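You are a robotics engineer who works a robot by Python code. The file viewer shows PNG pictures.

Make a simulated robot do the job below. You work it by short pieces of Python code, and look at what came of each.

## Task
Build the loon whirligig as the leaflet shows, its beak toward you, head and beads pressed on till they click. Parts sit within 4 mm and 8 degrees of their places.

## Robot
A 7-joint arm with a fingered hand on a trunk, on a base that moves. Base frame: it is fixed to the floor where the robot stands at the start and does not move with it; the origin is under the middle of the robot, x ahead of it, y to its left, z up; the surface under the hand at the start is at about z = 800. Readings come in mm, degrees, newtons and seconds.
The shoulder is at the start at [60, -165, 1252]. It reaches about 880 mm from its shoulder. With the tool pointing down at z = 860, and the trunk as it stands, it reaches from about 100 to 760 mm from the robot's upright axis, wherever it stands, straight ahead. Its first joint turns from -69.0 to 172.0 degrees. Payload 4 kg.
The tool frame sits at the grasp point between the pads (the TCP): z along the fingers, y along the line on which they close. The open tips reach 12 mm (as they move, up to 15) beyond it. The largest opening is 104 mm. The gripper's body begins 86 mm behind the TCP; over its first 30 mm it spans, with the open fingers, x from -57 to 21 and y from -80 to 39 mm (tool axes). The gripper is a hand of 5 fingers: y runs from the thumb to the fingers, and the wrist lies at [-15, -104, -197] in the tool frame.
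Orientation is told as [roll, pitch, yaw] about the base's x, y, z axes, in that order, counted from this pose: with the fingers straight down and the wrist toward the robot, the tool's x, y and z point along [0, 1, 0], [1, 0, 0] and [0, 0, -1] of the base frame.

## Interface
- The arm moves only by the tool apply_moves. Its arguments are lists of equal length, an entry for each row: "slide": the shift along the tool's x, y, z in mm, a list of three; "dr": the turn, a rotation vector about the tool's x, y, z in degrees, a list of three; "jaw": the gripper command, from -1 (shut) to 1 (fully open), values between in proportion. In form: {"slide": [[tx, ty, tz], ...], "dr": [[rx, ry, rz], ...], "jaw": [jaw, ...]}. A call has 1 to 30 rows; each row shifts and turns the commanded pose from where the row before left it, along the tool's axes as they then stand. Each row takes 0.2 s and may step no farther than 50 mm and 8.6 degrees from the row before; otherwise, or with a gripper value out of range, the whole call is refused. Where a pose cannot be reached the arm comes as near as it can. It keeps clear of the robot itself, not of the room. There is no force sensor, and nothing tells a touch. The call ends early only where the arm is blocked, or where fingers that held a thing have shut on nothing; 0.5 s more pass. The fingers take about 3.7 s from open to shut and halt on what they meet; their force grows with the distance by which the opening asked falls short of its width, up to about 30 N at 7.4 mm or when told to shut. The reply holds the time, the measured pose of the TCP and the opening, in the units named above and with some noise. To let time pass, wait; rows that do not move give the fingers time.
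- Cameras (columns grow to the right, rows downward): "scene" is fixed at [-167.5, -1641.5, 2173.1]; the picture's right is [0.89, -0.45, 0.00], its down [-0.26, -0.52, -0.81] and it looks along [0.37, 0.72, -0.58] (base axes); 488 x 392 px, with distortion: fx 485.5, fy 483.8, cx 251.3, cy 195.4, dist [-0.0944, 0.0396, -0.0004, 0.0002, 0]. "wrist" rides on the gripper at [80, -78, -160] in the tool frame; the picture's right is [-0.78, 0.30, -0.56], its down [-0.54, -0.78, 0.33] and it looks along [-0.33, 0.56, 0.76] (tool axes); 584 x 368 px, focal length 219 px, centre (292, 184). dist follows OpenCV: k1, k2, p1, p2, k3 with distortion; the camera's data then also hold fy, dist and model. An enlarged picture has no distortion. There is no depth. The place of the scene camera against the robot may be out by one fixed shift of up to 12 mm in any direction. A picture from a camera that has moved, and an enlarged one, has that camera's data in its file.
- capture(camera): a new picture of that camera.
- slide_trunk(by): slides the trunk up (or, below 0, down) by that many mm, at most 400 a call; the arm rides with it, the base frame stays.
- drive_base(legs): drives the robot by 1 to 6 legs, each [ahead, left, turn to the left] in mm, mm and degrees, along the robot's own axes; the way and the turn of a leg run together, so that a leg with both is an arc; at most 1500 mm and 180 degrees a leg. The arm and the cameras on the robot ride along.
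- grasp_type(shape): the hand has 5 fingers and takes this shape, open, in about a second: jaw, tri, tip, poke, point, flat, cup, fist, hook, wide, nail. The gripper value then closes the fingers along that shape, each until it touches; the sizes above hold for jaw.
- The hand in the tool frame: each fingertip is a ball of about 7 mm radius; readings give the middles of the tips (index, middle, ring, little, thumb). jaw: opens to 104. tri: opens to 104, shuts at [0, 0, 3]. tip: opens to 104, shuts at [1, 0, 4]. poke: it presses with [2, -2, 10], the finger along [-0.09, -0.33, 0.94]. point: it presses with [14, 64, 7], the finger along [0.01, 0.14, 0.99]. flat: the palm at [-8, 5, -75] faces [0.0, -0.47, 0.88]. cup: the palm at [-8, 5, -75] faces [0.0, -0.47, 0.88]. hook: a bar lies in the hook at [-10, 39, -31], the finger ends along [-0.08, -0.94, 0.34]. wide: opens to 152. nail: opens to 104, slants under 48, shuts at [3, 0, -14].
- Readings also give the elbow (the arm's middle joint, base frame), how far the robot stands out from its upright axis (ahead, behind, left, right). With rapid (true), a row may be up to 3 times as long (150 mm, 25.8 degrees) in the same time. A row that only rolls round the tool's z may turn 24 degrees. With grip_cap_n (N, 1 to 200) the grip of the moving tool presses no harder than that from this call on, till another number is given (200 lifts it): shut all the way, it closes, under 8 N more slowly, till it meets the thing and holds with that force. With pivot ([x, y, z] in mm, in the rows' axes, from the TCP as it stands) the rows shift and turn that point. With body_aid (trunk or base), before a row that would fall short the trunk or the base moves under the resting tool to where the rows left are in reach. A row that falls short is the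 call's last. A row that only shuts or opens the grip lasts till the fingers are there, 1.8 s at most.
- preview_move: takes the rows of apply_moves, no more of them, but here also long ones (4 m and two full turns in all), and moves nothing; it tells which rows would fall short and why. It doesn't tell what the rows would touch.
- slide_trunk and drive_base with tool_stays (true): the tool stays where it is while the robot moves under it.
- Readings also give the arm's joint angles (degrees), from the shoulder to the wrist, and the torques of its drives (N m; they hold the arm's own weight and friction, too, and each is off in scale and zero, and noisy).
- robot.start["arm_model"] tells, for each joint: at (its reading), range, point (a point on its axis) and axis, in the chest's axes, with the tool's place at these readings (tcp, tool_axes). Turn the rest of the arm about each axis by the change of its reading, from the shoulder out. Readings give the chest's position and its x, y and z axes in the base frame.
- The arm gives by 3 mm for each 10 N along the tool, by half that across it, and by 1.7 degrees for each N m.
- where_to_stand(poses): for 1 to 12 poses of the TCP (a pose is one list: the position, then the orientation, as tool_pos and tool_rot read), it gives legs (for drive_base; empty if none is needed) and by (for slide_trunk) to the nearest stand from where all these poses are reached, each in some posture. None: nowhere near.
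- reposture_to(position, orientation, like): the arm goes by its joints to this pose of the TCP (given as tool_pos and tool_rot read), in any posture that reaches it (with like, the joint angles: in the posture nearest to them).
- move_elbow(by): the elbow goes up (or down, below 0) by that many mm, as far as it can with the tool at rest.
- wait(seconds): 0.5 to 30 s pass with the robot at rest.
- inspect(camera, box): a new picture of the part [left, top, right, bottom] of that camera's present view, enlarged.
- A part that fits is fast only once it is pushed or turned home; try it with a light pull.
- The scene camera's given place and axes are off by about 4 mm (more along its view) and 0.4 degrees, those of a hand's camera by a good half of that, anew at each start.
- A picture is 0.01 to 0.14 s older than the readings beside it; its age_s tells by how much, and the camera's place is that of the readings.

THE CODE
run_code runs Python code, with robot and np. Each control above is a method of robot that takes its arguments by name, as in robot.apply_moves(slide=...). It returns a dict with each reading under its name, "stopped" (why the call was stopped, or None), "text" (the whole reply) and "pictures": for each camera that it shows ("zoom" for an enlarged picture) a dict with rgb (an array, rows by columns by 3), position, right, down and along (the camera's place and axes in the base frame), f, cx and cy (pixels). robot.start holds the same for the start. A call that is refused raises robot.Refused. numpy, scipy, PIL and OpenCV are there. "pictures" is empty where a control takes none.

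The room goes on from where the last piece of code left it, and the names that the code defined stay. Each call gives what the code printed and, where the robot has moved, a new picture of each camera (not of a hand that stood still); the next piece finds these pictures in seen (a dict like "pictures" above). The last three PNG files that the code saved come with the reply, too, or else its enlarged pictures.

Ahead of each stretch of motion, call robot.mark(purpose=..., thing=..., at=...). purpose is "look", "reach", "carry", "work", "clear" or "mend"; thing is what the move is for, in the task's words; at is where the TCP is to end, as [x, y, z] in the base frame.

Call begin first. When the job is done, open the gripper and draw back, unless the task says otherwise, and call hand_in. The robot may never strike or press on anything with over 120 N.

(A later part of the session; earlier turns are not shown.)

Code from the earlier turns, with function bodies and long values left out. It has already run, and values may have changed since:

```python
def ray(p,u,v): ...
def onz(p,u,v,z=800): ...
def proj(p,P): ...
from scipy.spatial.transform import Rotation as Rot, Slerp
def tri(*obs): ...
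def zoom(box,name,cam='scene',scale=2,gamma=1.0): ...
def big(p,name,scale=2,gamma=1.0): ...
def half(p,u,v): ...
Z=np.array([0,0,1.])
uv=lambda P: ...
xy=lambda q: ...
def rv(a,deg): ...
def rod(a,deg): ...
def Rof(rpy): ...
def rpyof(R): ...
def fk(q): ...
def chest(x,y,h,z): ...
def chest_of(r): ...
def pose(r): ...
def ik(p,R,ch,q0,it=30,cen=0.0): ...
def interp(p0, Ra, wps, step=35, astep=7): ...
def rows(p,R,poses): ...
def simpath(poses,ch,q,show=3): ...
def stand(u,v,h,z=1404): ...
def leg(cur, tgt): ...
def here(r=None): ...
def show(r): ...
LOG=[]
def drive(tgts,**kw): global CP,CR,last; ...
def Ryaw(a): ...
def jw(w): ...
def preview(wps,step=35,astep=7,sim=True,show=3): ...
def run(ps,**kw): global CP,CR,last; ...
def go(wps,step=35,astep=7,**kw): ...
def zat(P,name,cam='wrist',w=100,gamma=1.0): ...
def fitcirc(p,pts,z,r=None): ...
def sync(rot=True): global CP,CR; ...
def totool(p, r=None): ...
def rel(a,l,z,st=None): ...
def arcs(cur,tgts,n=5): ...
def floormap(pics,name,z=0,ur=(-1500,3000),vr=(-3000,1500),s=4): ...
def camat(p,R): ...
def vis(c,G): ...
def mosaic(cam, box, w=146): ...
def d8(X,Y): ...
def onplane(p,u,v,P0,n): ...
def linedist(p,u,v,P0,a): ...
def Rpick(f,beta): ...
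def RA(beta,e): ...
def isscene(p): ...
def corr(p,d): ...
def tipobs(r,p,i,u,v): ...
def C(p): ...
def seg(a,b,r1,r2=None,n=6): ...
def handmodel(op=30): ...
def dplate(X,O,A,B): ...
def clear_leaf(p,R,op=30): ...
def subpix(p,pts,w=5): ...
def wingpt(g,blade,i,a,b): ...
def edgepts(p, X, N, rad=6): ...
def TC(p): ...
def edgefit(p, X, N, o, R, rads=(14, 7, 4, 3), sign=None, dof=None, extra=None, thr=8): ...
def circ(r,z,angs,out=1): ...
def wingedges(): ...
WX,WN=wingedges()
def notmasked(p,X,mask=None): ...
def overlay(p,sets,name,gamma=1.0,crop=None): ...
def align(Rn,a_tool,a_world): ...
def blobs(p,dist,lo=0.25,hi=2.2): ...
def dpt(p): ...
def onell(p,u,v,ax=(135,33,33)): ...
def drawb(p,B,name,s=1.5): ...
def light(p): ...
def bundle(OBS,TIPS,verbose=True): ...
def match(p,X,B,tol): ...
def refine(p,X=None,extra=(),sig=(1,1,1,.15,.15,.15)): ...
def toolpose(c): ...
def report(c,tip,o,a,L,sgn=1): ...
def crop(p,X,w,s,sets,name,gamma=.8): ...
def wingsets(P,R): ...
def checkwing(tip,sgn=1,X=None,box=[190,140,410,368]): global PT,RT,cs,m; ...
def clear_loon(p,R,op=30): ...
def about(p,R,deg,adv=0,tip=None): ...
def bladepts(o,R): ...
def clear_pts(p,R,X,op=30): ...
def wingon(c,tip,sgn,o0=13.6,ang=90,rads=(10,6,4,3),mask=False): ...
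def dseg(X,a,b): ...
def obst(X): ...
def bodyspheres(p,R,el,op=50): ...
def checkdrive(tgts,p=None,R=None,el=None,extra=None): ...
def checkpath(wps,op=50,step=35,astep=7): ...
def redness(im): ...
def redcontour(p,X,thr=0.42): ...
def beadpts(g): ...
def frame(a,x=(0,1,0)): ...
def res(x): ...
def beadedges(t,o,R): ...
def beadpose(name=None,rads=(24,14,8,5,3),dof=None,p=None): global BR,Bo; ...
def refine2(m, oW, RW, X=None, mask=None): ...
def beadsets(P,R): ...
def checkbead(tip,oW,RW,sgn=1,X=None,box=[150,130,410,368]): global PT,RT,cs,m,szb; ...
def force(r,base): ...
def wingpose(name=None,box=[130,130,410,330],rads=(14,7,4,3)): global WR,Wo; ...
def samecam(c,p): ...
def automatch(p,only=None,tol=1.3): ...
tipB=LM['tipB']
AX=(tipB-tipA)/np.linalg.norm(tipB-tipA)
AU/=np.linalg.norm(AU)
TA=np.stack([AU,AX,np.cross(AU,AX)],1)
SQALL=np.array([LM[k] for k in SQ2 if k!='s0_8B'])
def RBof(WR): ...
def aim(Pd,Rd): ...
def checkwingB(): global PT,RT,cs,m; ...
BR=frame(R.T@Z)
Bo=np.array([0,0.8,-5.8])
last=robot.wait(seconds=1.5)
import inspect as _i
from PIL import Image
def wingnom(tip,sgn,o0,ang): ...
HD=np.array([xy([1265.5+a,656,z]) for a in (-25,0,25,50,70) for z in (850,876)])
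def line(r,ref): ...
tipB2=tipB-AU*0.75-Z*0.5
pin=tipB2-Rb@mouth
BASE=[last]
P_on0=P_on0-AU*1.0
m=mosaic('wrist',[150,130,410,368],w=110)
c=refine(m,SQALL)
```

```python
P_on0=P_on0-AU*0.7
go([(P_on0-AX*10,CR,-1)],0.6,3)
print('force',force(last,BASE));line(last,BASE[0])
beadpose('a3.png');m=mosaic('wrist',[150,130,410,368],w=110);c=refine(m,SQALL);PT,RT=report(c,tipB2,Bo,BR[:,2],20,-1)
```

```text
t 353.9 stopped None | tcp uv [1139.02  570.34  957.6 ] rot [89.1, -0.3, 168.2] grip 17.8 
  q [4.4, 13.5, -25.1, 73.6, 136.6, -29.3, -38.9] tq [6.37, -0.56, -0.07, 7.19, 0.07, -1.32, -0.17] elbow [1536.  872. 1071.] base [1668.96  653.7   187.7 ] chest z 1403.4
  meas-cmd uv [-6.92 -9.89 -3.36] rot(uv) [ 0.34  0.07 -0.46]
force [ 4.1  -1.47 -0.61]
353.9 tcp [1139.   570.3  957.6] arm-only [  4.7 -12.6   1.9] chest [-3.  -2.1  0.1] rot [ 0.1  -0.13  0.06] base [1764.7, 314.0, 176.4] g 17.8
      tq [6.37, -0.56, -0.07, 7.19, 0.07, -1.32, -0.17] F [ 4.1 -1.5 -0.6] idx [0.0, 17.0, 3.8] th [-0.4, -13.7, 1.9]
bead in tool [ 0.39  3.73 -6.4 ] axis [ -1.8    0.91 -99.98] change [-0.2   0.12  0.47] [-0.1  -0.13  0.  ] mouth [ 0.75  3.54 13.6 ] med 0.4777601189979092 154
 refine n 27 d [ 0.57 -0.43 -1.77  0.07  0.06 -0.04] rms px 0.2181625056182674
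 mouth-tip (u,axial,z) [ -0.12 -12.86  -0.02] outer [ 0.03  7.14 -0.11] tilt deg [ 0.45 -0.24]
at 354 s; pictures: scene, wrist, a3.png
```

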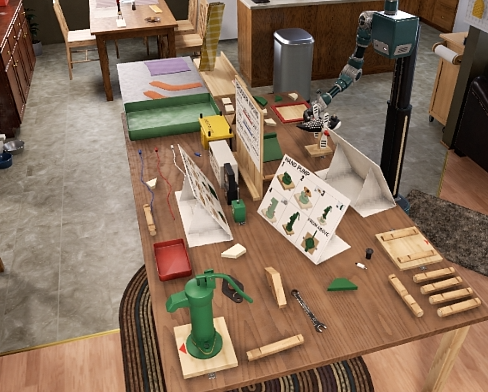

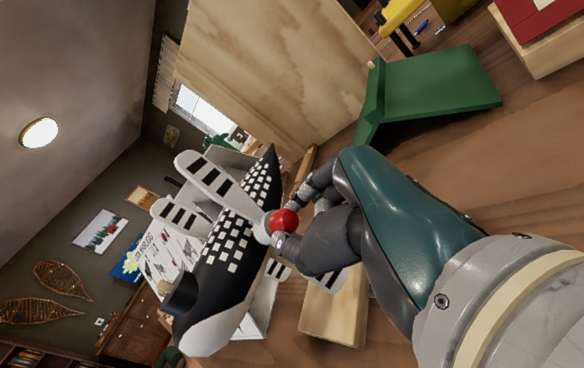

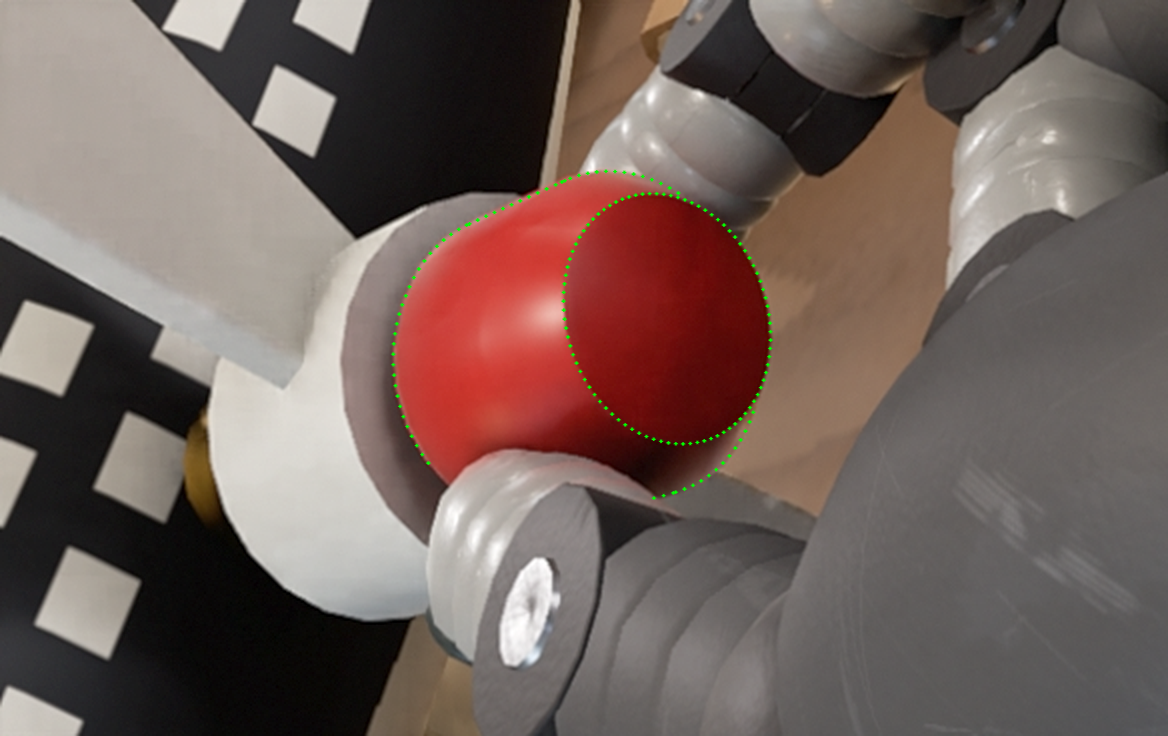

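```python
P_on0=P_on0-AU*0.5
go([(P_on0-AX*9.0,CR,-1)],0.6,3)
print('force',force(last,BASE));line(last,BASE[0])
beadpose('a3.png');m=mosaic('wrist',[150,130,410,368],w=110);c=refine(m,SQALL);PT,RT=report(c,tipB2,Bo,BR[:,2],20,-1)
oB,RBw=wingon(c,tipB,-1,ang=98.2,mask=True);BB=bladepts(oB,RBw)
```

```text
t 354.5 stopped None | tcp uv [1138.87  570.11  957.5 ] rot [89.1, -0.4, 168.5] grip 17.3 
  q [4.3, 13.6, -25.2, 73.6, 136.6, -29.4, -38.9] tq [6.7, 0.93, 1.94, 7.48, 0.35, -0.93, -0.09] elbow [1536.  874. 1074.] base [1668.85  651.23  187.9 ] chest z 1404.4
  meas-cmd uv [ -6.57 -11.12  -3.46] rot(uv) [ 0.34  0.17 -0.16]
force [2.82 2.13 0.15]
354.5 tcp [1138.9  570.1  957.5] arm-only [  6.3 -12.6   0.8] chest [-4.8 -1.9  1.1] rot [ 0.15 -0.13  0.05] base [1764.1, 311.6, 176.6] g 17.3
      tq [6.7, 0.93, 1.94, 7.48, 0.35, -0.93, -0.09] F [2.8 2.1 0.1] idx [0.0, 17.0, 3.8] th [-0.6, -14.5, 3.0]
bead in tool [ 0.3   2.89 -5.91] axis [ -1.69   0.53 -99.98] change [-0.09 -0.84  0.49] [-0.22 -0.06  0.  ] mouth [ 0.64  2.78 14.09] med 0.5062821742874755 154
 refine n 27 d [ 0.4  -1.22 -1.58  0.15  0.02 -0.08] rms px 0.18681910851444783
 mouth-tip (u,axial,z) [ -0.1  -12.76  -0.04] outer [ 0.06  7.23 -0.14] tilt deg [ 0.46 -0.27]
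wing outer face in from tip 13.303875226794714 blade elev 98.20135714278157 2.492566787802299 70
at 355 s; pictures: scene, wrist, a3.png
```

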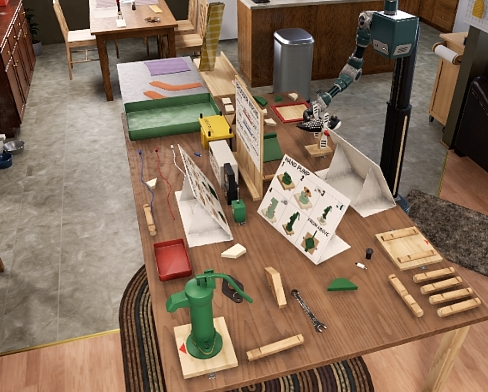

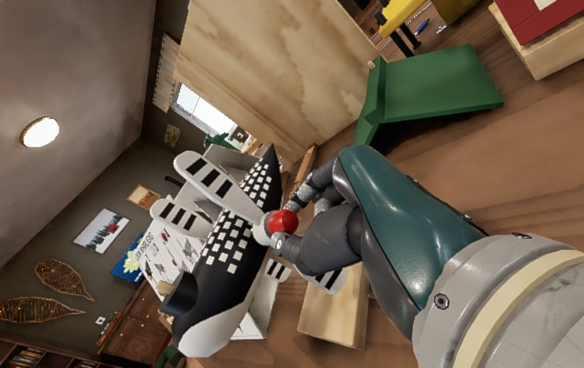

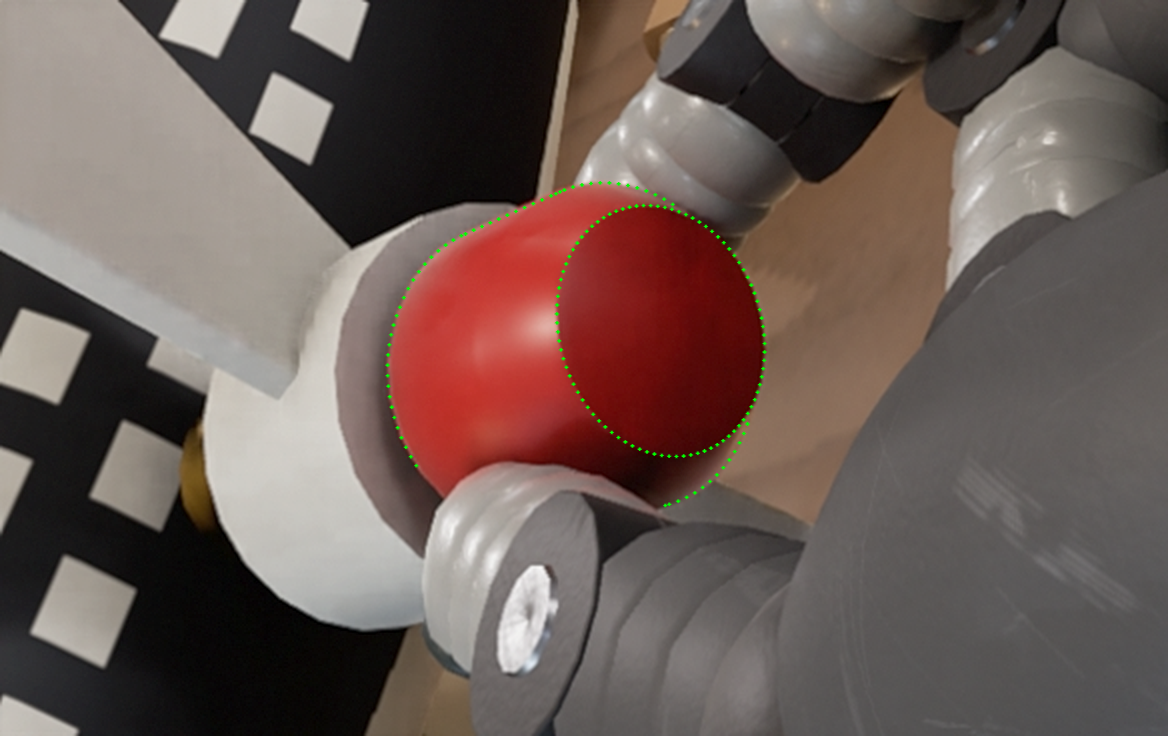

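```python
robot.mark(purpose='clear',thing='bead for the right wing',at=[float(x) for x in pin-AX*12.8])
go([(P_on0-AX*12.3,CR,-1),(P_on0-AX*12.3,CR,jw(44))],2,3)
line(last,BASE[0])
beadpose('a3.png',rads=(40,24,14,8,5,3));m=mosaic('wrist',[150,130,410,368],w=110);c=refine(m,SQALL);PT,RT=report(c,tipB2,Bo,BR[:,2],20,-1)
oB,RBw=wingon(c,tipB,-1,ang=98.2,mask=True);BB=bladepts(oB,RBw);print((PT-CP)@TA)
```

```text
t 356.8 stopped None | tcp uv [1141.89  569.79  956.9 ] rot [89.1, -0.4, 168.5] grip 44.6 
  q [4.7, 13.2, -25.3, 72.9, 136.4, -29.3, -39.0] tq [9.41, -1.36, 2.02, 7.13, 0.43, -0.65, -0.12] elbow [1534.  869. 1070.] base [1671.44  657.15  187.7 ] chest z 1403.0
  meas-cmd uv [-3.58 -8.13 -4.06] rot(uv) [ 0.34  0.17 -0.16]
356.8 tcp [1141.9  569.8  956.9] arm-only [  4.6 -15.1  -1.3] chest [ 1.   0.4 -0.3] rot [-0.    0.01  0.01] base [1767.8, 316.9, 176.4] g 44.6
      tq [9.41, -1.36, 2.02, 7.13, 0.43, -0.65, -0.12] F [-1.3 -2.3 -0.2] idx [0.1, 30.0, 4.4] th [-0.6, -29.1, 2.7]
bead in tool [ 0.58  5.13 -6.31] axis [ -1.84   0.81 -99.98] change [ 0.28  2.25 -0.4 ] [ 0.16  0.09 -0.  ] mouth [ 0.95  4.97 13.68] med 0.5157445214375925 155
 refine n 24 d [ 0.41 -0.83 -1.71  0.05  0.02 -0.03] rms px 0.220049096543446
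 mouth-tip (u,axial,z) [ -0.12 -12.94  -0.01] outer [ 0.03  7.06 -0.1 ] tilt deg [ 0.43 -0.27]
wing outer face in from tip 13.481678726605109 blade elev 98.1766452674606 2.4952248727108244 66
[-3.81 -7.68 -1.94]
at 357 s; pictures: scene, wrist, a3.png
```

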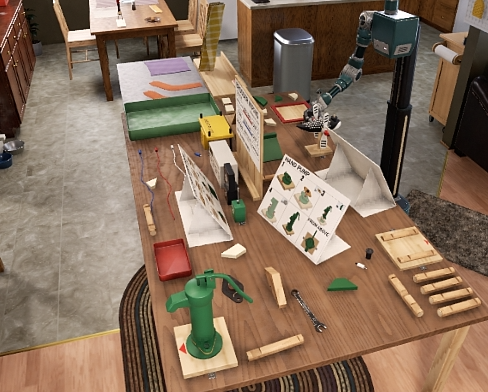

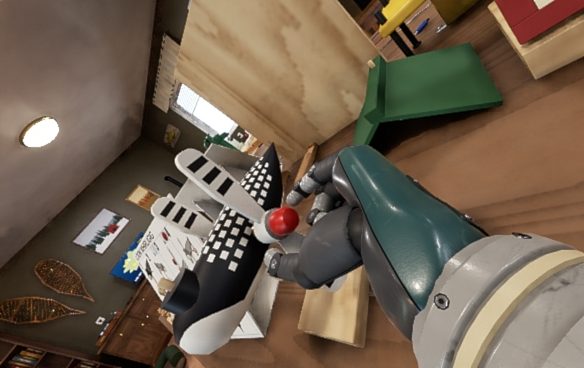

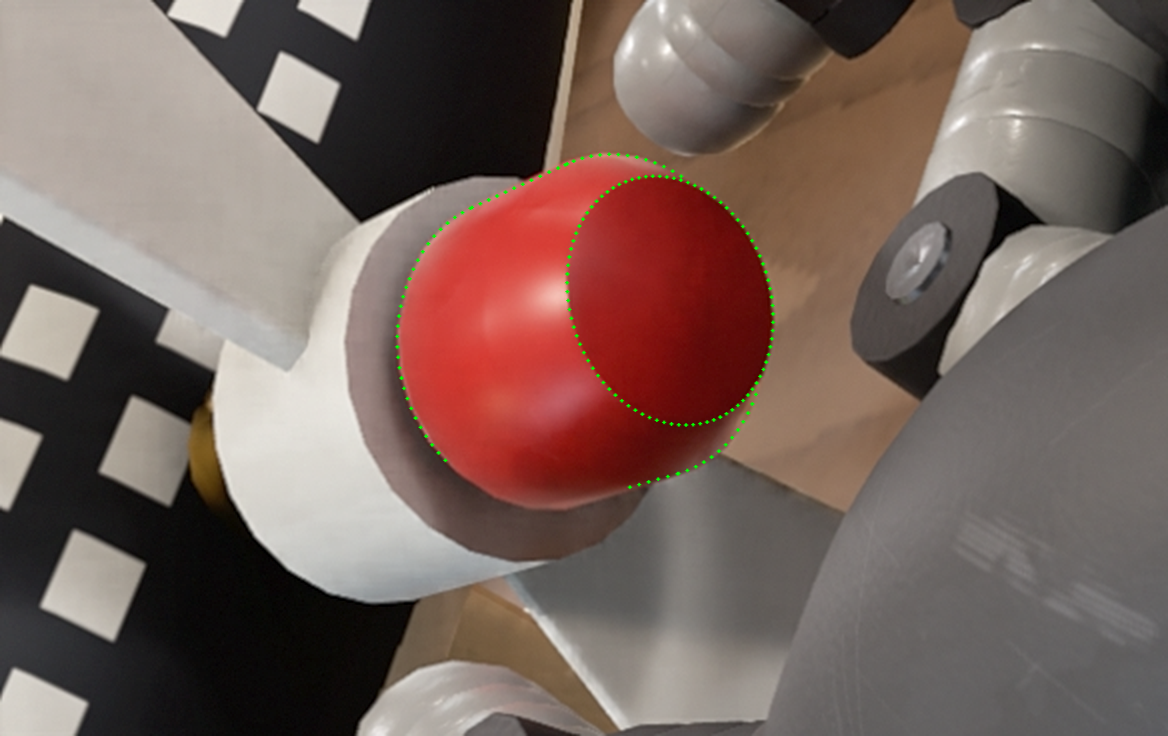

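```python
Pb=tipB2-AX*26.5+Z*82
Pw=[(tipB2+AX*10+Z*25,RT),(tipB2+AX*8+Z*62,RT),(tipB2-AX*4+Z*79,RT),(Pb,RT)]
BEADB=np.array([tipB2+AX*t+12*(np.cos(a)*AU+np.sin(a)*Z) for t in (-10,-3,5) for a in np.linspace(0,6.28,16)])
ps=interp(PT,RT,[(p,R,0) for p,R in Pw],12)
for k,(p,R,j) in enumerate(ps):
    op=min(76,44+5*k);print(uv(p).round(),op,clear_pts(p,R,BB,op),clear_pts(p,R,BEADB,op),clear_loon(p,R,op))
off=CP-PT
robot.mark(purpose='reach',thing='right wing',at=[float(x) for x in Pb])
go([(p+off,CR,jw(76)) for p,R in Pw],12)
m=mosaic('wrist',[150,130,410,368],w=110);c=refine(m,SQALL);PT,RT=toolpose(c);print((PT-Pb)@TA,last['fingertips'])
overlay(c,[(BB[::2],(0,255,0)),(SQALL,(255,0,255))],'a2.png',.8)
```

```text
[1140.  573.  968.] 44 12.0 5.9 44.1
[1138.  576.  976.] 49 19.2 12.8 47.7
[1137.  579.  985.] 54 25.5 20.9 52.0
[1137.  579.  994.] 59 28.3 25.9 53.7
[1137.  578. 1003.] 64 28.6 29.5 56.3
[1137.  578. 1013.] 69 29.1 31.5 59.8
[1137.  577. 1022.] 74 30.6 35.3 63.9
[1137.  571. 1030.] 76 27.6 35.4 61.5
[1137.  565. 1039.] 76 21.9 34.1 58.6
[1137.  554. 1040.] 76 13.6 26.5 49.6
[1137.  543. 1042.] 76 8.7 21.2 41.3
t 360.2 stopped None | tcp uv [1135.14  541.32 1041.6 ] rot [89.3, -0.3, 168.6] grip 79.7 
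  q [9.1, 20.6, -36.3, 88.8, 132.5, -12.5, -24.1] tq [9.56, -0.13, 3.14, 7.86, 0.15, -0.47, -0.09] elbow [1505.  907. 1087.] base [1671.47  656.95  187.6 ] chest z 1404.2
  meas-cmd uv [-5.56 -9.38 -2.11] rot(uv) [ 0.14  0.07 -0.06]
 refine n 4 d [ 1.12  0.33 -1.23 -0.04  0.02 -0.12] rms px 0.9695579568691104
[-1.66 -1.62 -0.68] [[-0.3, 44.9, 3.6], [-9.1, -4.1, -47.0], [-25.2, -7.4, -55.2], [-36.6, -8.5, -61.7], [-0.5, -45.8, 2.4]]
at 360 s; pictures: scene, wrist, a2.png
```

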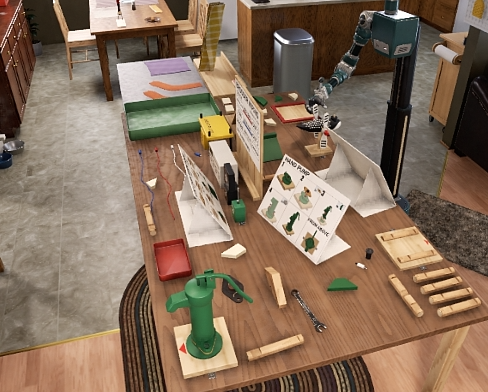

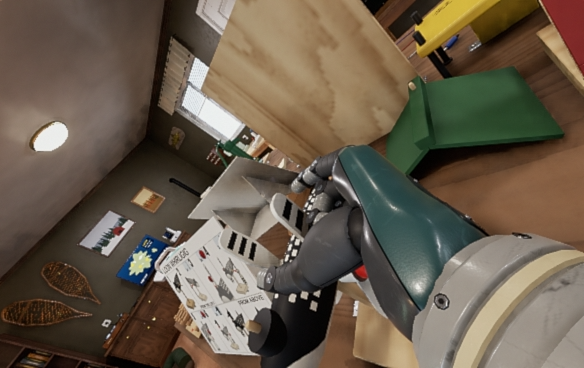

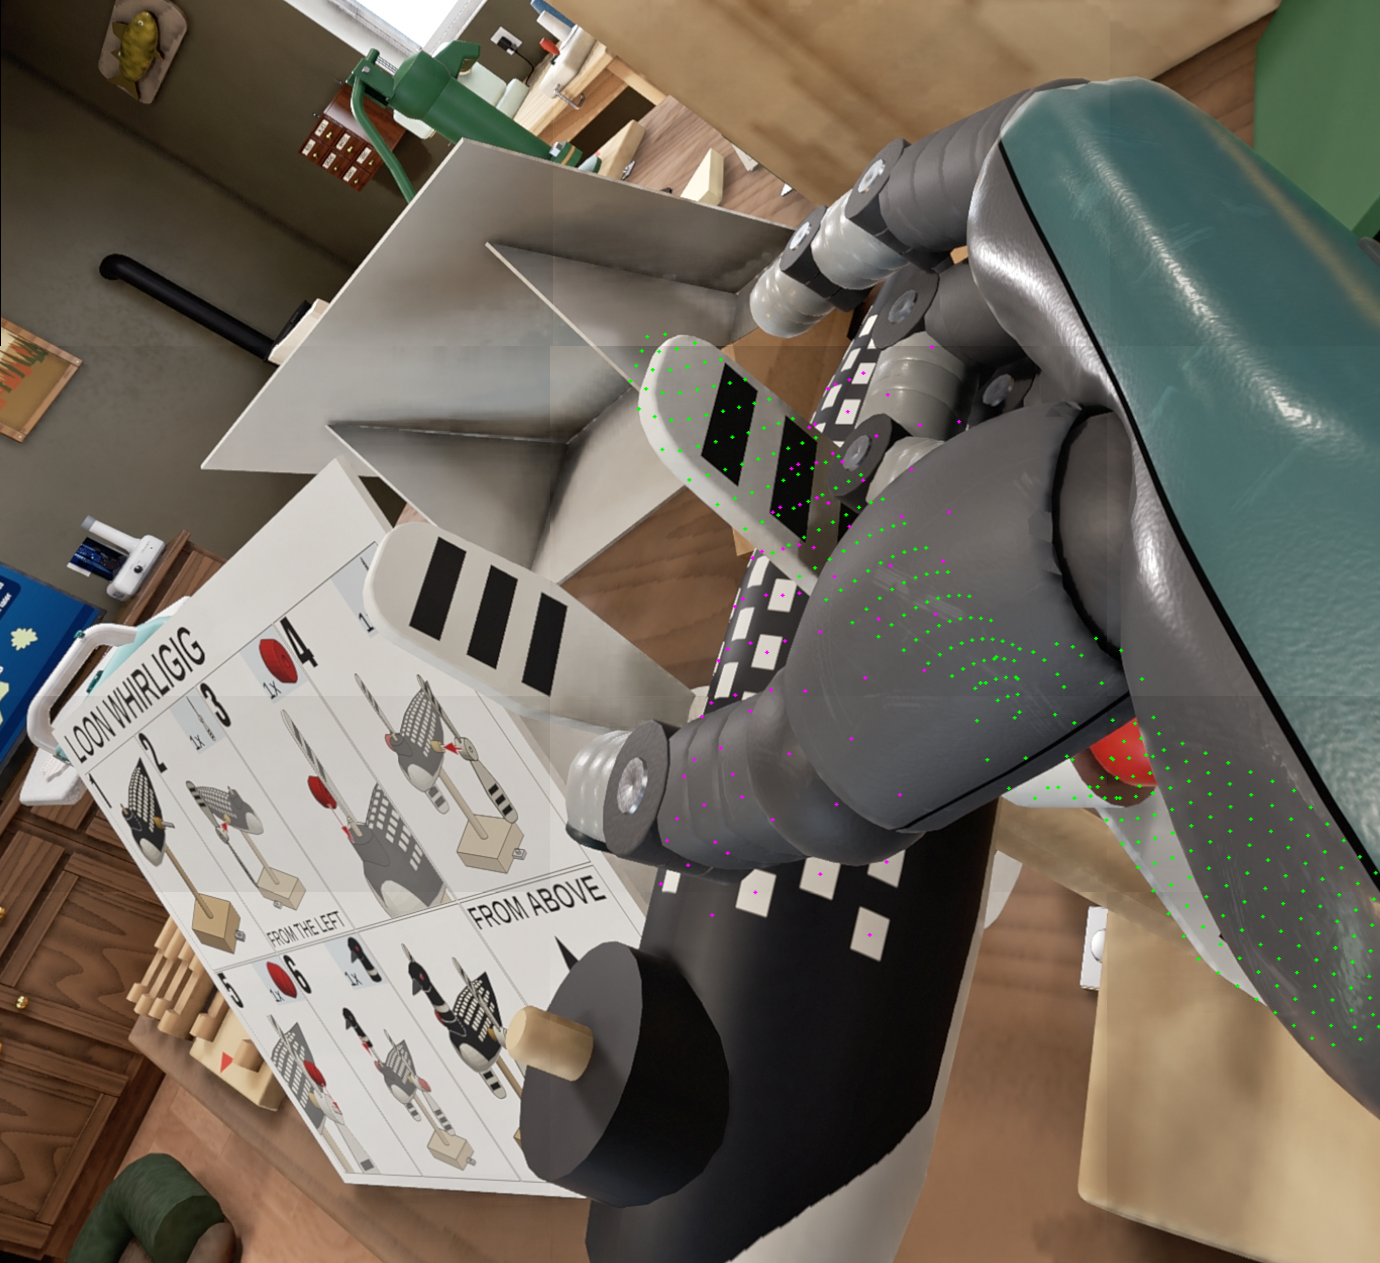

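```python
mpeg=m;cpeg=c
o_,R_=wingon(c,tipB,-1,ang=98.2,mask=True,rads=(14,8,4,3))
szb=zat(tipB+Z*40,None,'scene',w=82);cs=refine(szb,sig=(3,3,3,.1,.1,.1))
crop(cs,tipB+Z*50,150,3,[(BB[::2],(0,255,0))],'a1.png')
z2=zoom([250,170,346,230],'a3.png','wrist',gamma=.8)
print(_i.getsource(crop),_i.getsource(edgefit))
```

```text
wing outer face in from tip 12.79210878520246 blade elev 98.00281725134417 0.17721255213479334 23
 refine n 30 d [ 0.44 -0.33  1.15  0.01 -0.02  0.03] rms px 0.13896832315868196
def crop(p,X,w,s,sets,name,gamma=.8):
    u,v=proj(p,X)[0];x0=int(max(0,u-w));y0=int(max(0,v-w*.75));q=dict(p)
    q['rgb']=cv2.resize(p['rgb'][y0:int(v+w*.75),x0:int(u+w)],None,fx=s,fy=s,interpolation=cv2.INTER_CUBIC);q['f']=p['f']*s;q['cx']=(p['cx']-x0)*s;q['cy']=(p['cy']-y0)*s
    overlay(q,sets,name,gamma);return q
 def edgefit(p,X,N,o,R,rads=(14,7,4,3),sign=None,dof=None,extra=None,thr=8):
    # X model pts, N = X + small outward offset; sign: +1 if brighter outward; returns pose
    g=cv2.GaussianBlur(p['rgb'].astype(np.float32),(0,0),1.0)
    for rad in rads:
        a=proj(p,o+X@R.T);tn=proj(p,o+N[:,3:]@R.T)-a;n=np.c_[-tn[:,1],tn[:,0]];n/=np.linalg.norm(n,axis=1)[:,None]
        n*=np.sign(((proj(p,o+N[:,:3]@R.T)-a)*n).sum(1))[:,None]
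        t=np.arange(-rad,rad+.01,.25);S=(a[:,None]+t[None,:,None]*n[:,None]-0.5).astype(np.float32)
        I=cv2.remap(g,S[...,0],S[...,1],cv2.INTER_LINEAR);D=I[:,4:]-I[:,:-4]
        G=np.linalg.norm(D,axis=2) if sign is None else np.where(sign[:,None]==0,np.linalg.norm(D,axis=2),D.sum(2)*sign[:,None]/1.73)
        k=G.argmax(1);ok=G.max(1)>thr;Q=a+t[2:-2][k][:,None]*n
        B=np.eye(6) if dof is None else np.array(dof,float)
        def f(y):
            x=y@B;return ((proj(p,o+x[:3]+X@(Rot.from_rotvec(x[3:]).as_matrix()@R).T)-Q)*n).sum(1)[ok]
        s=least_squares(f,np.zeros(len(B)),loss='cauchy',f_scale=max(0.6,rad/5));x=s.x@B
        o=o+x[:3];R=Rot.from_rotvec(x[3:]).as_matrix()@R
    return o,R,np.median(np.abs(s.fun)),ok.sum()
at 360 s; pictures: a1.png, a3.png
```

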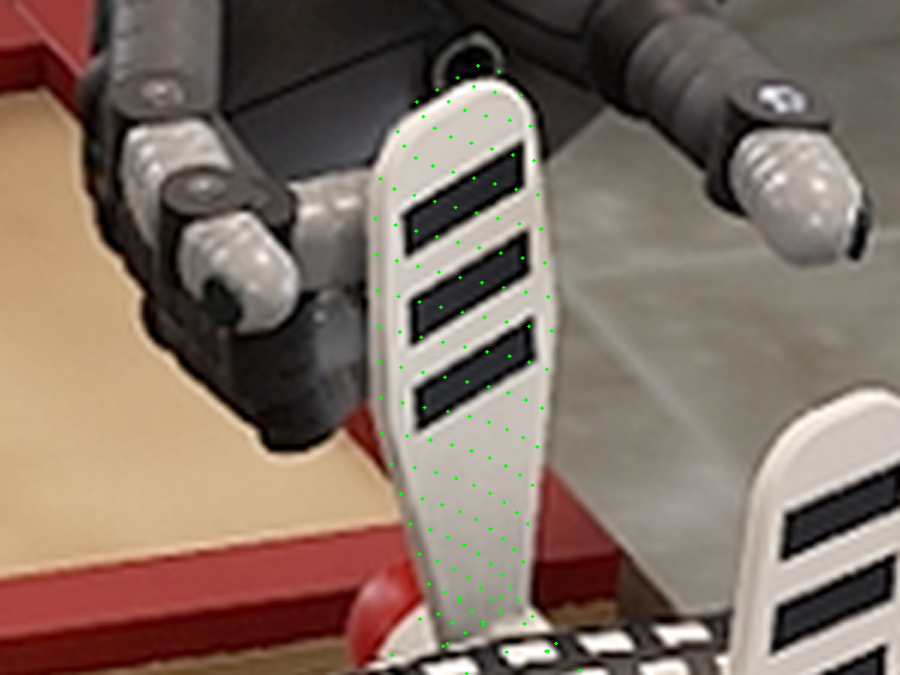

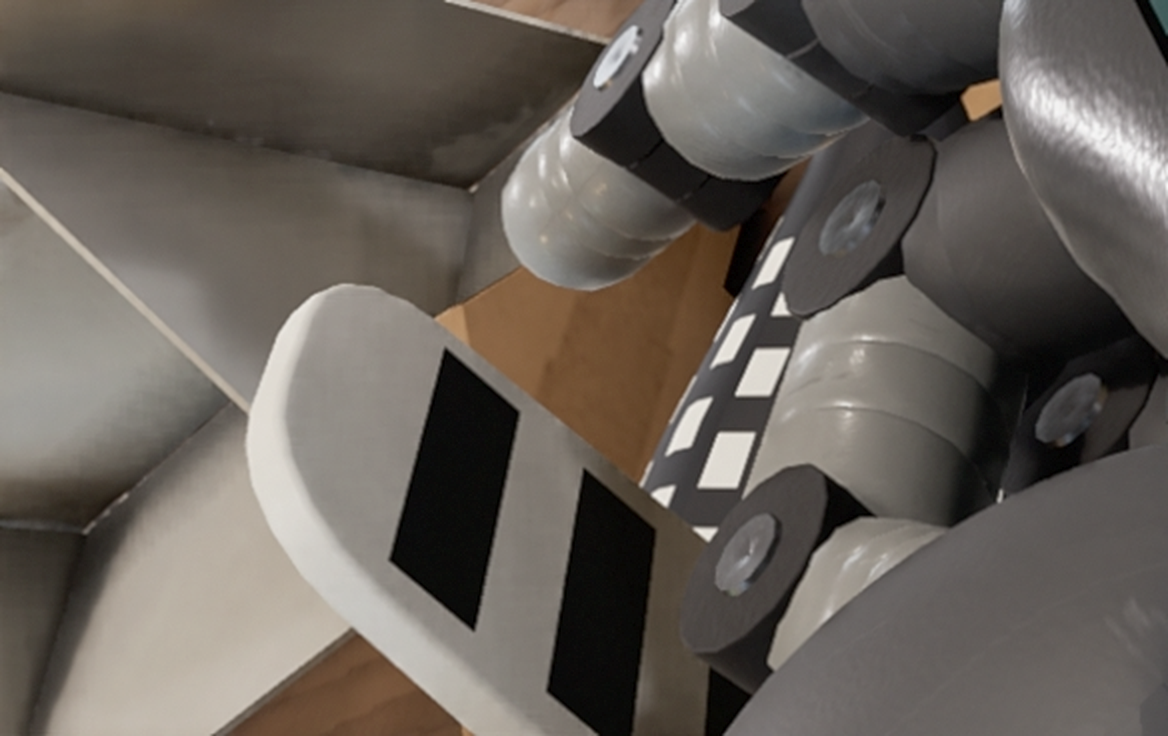

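```python
robot.mark(purpose='work',thing='right wing',at=[float(x) for x in Pb])
p0=CP.copy();d=AU*1.6+AX*1.0
go([(p0+d*k/8,CR,jw(76-(76-37)*k/8)) for k in range(1,9)],10)
m=mosaic('wrist',[150,130,410,368],w=110);c=refine(m,SQALL);PT,RT=toolpose(c);print((PT-Pb)@TA,last['fingertips'])
o_,R_=wingon(c,tipB,-1,ang=91,mask=True,rads=(20,14,8,4,3))
szb=zat(tipB+Z*40,None,'scene',w=82);cs=refine(szb,sig=(3,3,3,.1,.1,.1))
crop(cs,tipB+Z*20,190,2.6,[(bladepts(*wingnom(tipB,-1,13.3,90))[::2],(0,255,0))],'a1.png')
overlay(c,[(o_+WX@R_.T,(255,0,0)),(SQALL,(255,0,255))],'a2.png',.8)
```

```text
t 363.9 stopped None | tcp uv [1135.92  541.48 1041.1 ] rot [89.3, -0.3, 168.6] grip 36.7 
  q [8.9, 20.7, -36.3, 89.1, 132.5, -12.4, -24.1] tq [9.73, -0.66, 3.02, 7.77, 0.18, -0.45, -0.11] elbow [1508.  907. 1085.] base [1671.47  656.95  187.6 ] chest z 1404.2
  meas-cmd uv [ -6.36 -10.24  -2.61] rot(uv) [ 0.14  0.07 -0.06]
 refine n 6 d [ 0.   -0.41 -3.01  0.05 -0.03 -0.07] rms px 0.13027263010032242
[ 0.11 -0.58  0.04] [[-0.3, 25.6, 4.5], [-9.1, -4.1, -47.0], [-25.1, -6.3, -54.8], [-36.3, -8.2, -61.8], [0.1, -26.0, 2.6]]
wing outer face in from tip 12.406137051604626 blade elev 87.87293233138158 0.5371857540984083 39
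 refine n 30 d [ 0.44 -0.33  1.15  0.01 -0.02  0.03] rms px 0.13763790177124913
at 364 s; pictures: scene, wrist, a1.png, a2.png
```

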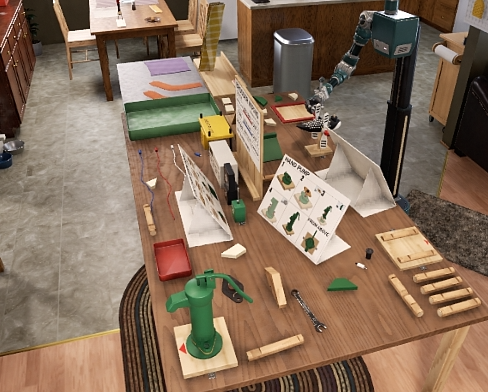

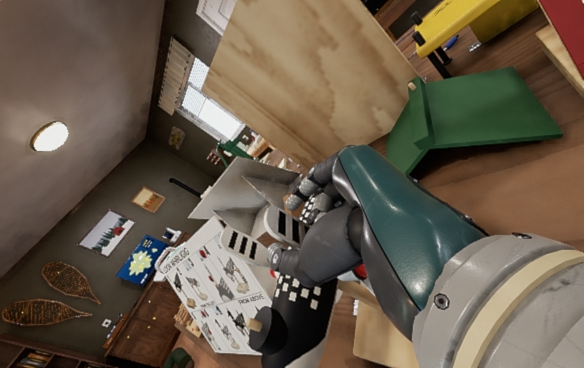

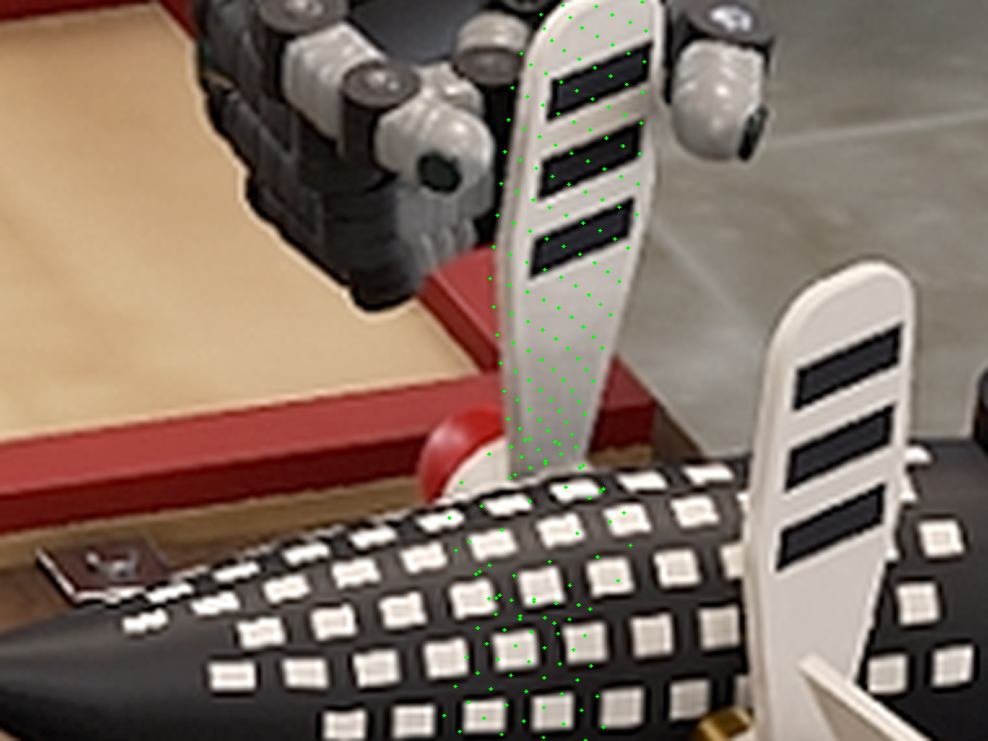

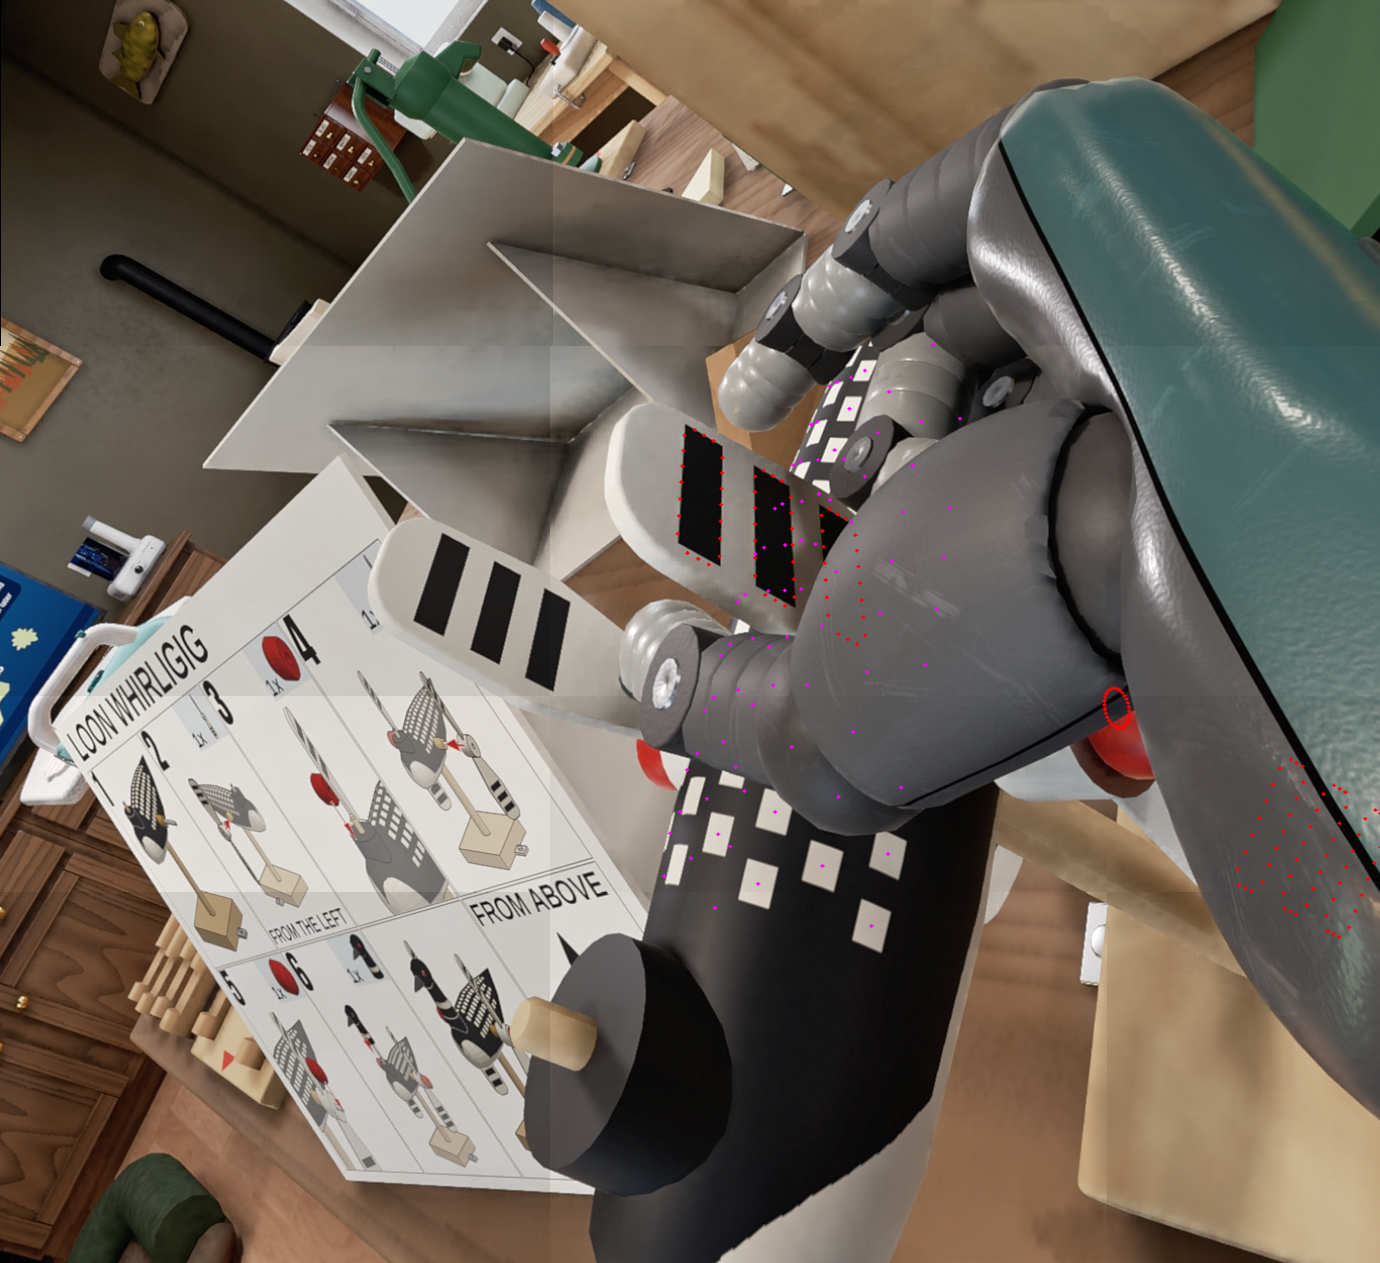

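```python
oB,RBw=wingnom(tipB,-1,13.3,87.9);BB=bladepts(oB,RBw)
off=CP-PT;print(uv(off))
Rh=Ryaw(270);R58=Ryaw(245)
sl=Slerp([0,1],Rot.from_matrix([CR,R58]))
hp=xy([1265.5,656,930])
Pw=[(PT,CR,jw(52)),(PT+AX*30,CR,jw(70),10),(xy([1150,620,1035]),sl(0.15).as_matrix(),jw(90)),(xy([1205,668,1015]),sl(0.62).as_matrix(),1),(xy([1250,668,975]),R58,1),(hp,Rh,1)]
for p,R,j in interp(PT,CR,Pw,22,7): print(uv(p).round(),clear_pts(p,R,BB,(j+1)*52),clear_pts(p,R,BEADB,90),clear_loon(p,R,90),clear_pts(p,R,HD,100))
wps=[(w[0]+off,)+w[1:] for w in Pw]
preview(wps,22,7,show=2)
```

```text
[5.21 9.31 1.91]
[1137.  542. 1042.] 4.8 20.6 38.1 114.2
[1137.  550. 1042.] 12.5 24.6 44.2 117.9
[1137.  557. 1042.] 12.9 29.5 50.5 121.9
[1137.  565. 1042.] 14.5 35.1 57.0 123.2
[1137.  572. 1042.] 18.1 41.2 63.7 124.8
[1141.  588. 1040.] 40.8 57.2 78.1 135.3
[1146.  604. 1037.] 56.7 71.1 93.1 147.7
[1150.  620. 1035.] 66.4 75.2 104.0 148.8
[1157.  626. 1032.] 67.3 73.1 106.0 141.4
[1164.  632. 1030.] 65.8 71.3 107.9 135.0
[1171.  638. 1028.] 64.3 69.8 109.6 129.7
[1178.  644. 1025.] 62.6 69.1 111.2 125.8
[1184.  650. 1022.] 61.5 69.2 112.8 123.1
[1191.  656. 1020.] 61.6 69.8 114.3 121.8
[1198.  662. 1018.] 63.1 71.3 116.0 121.9
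[1205.  668. 1015.] 65.9 73.9 117.8 123.1
[1212.  668. 1008.] 64.1 70.8 112.4 119.5
[1220.  668. 1002.] 64.6 69.4 107.6 115.9
[1227.  668.  995.] 67.9 70.0 103.2 112.7
[1235.  668.  988.] 73.8 72.4 99.6 110.1
[1242.  668.  982.] 80.8 77.0 96.8 105.7
[1250.  668.  975.] 86.2 83.2 95.0 95.4
[1254.  665.  964.] 90.4 88.1 90.5 86.6
[1258.  662.  952.] 91.8 91.0 88.3 79.3
[1262.  659.  941.] 87.9 87.5 88.1 73.3
[1266.  656.  930.] 85.4 84.0 89.9 67.0
0 tcp [1142.  552. 1044.] q [  5.  24. -36.  96. 132. -11. -24.] err 0.0 elbow [1483.  961. 1074.] wrist [1247.  749. 1030.]
2 tcp [1142.  567. 1044.] q [  4.  25. -34.  96. 133. -12. -24.] err 0.0 elbow [1488.  970. 1077.] wrist [1247.  764. 1030.]
4 tcp [1142.  582. 1044.] q [  3.  27. -33.  97. 134. -13. -24.] err 0.0 elbow [1492.  979. 1080.] wrist [1247.  779. 1030.]
6 tcp [1151.  613. 1039.] q [  5.  36. -35.  99. 132. -16. -23.] err 0.0 elbow [1477. 1024. 1105.] wrist [1237.  820. 1045.]
8 tcp [1162.  635. 1034.] q [  9.  44. -39. 102. 128. -17. -22.] err 0.0 elbow [1460. 1059. 1133.] wrist [1230.  846. 1064.]
10 tcp [1176.  647. 1029.] q [ 15.  51. -47. 105. 121. -16. -20.] err 0.0 elbow [1436. 1087. 1167.] wrist [1226.  857. 1088.]
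12 tcp [1190.  659. 1024.] q [ 25.  57. -59. 109. 110. -14. -13.] err 0.0 elbow [1411. 1107. 1204.] wrist [1226.  862. 1112.]
14 tcp [1203.  671. 1019.] q [ 36.  62. -71. 113.  91. -15.   1.] err 0.0 elbow [1390. 1119. 1238.] wrist [1230.  861. 1135.]
16 tcp [1218.  677. 1010.] q [ 40.  62. -74. 117.  69. -21.  14.] err 0.0 elbow [1383. 1119. 1245.] wrist [1239.  848. 1154.]
18 tcp [1233.  677.  997.] q [ 40.  59. -74. 121.  54. -32.  18.] err 0.0 elbow [1377. 1110. 1236.] wrist [1253.  823. 1166.]
20 tcp [1248.  677.  984.] q [ 40.  56. -76. 124.  42. -43.  19.] err 0.0 elbow [1367. 1096. 1224.] wrist [1274.  794. 1173.]
22 tcp [1259.  674.  966.] q [ 42.  53. -80. 123.  42. -46.  10.] err 0.0 elbow [1356. 1084. 1218.] wrist [1278.  778. 1163.]
24 tcp [1267.  668.  943.] q [ 47.  51. -86. 117.  54. -41.  -8.] err 0.0 elbow [1341. 1074. 1222.] wrist [1263.  774. 1140.]
25 tcp [1271.  665.  932.] q [ 49.  50. -89. 115.  60. -39. -18.] err 0.0 elbow [1332. 1067. 1223.] wrist [1256.  770. 1129.]
26 every row is in reach
fingertips at the last pose, as now bent (base frame): [[1365.0, 370.0, 926.0], [1362.0, 400.0, 977.0], [1347.0, 406.0, 985.0], [1336.0, 409.0, 992.0], [1375.0, 420.0, 928.0]]
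at 364 s; pictures: scene, wrist
```

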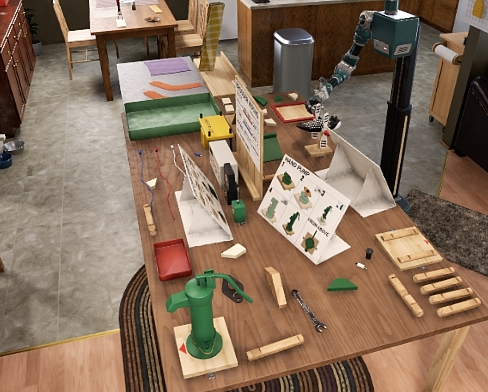

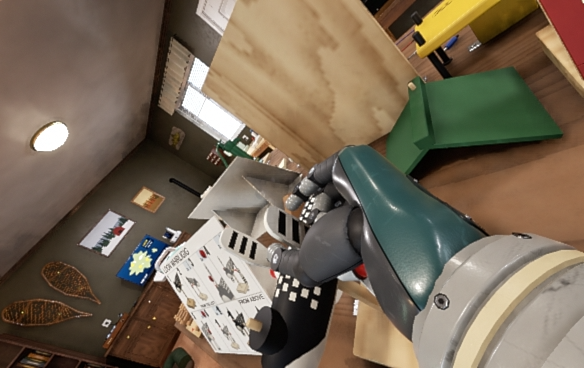

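```python
robot.mark(purpose='reach',thing='head',at=[float(x) for x in xy([1265.5,656,838])])
go(wps,22,7)
last=robot.grasp_type(shape='tri');LOG.append(last);show(last);print(last['fingertips'])
mh=mosaic('wrist',[120,110,380,330],w=110)
Image.fromarray(mh['rgb']).save('a2.png')
szb=zat(tipB+Z*0,None,'scene',w=82);cs=refine(szb,sig=(3,3,3,.1,.1,.1))
crop(cs,tipB+Z*0,240,2.2,[(bladepts(*wingnom(tipB,-1,13.3,90))[::2],(0,255,0))],'a1.png')
hd2=zat(xy([1285,656,850]),'a3.png','wrist',w=150,gamma=.7)
```

```text
t 370.6 stopped None | tcp uv [1266.57  655.18  931.2 ] rot [0.4, 0.0, -101.2] grip 96.9 
  q [40.1, 45.0, -76.8, 108.3, 64.0, -46.2, -26.3] tq [11.9, 1.69, 6.47, 5.31, 0.26, 0.24, -0.03] elbow [1395. 1008. 1208.] base [1671.47  656.95  187.6 ] chest z 1404.4
  meas-cmd uv [ -4.14 -10.13  -0.71] rot(uv) [ 0.  -0.4  0.1]
t 371.6 stopped None | tcp uv [1266.4   655.04  931.2 ] rot [0.4, 0.1, -101.2] grip 94.7 
  q [40.1, 45.0, -76.8, 108.3, 63.9, -46.2, -26.2] tq [11.57, 1.79, 6.69, 5.12, 0.27, 0.34, -0.07] elbow [1395. 1008. 1208.] base [1671.47  656.95  187.6 ] chest z 1404.4
[[8.0, 59.5, 1.0], [-8.5, 54.4, 4.3], [-25.1, -6.3, -54.8], [-36.3, -8.2, -61.8], [-0.7, -60.1, 1.5]]
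 refine n 27 d [ 0.31 -0.36  1.07  0.01 -0.01  0.02] rms px 0.11950298748659864
at 372 s; pictures: scene, wrist, a2.png, a1.png, a3.png
```

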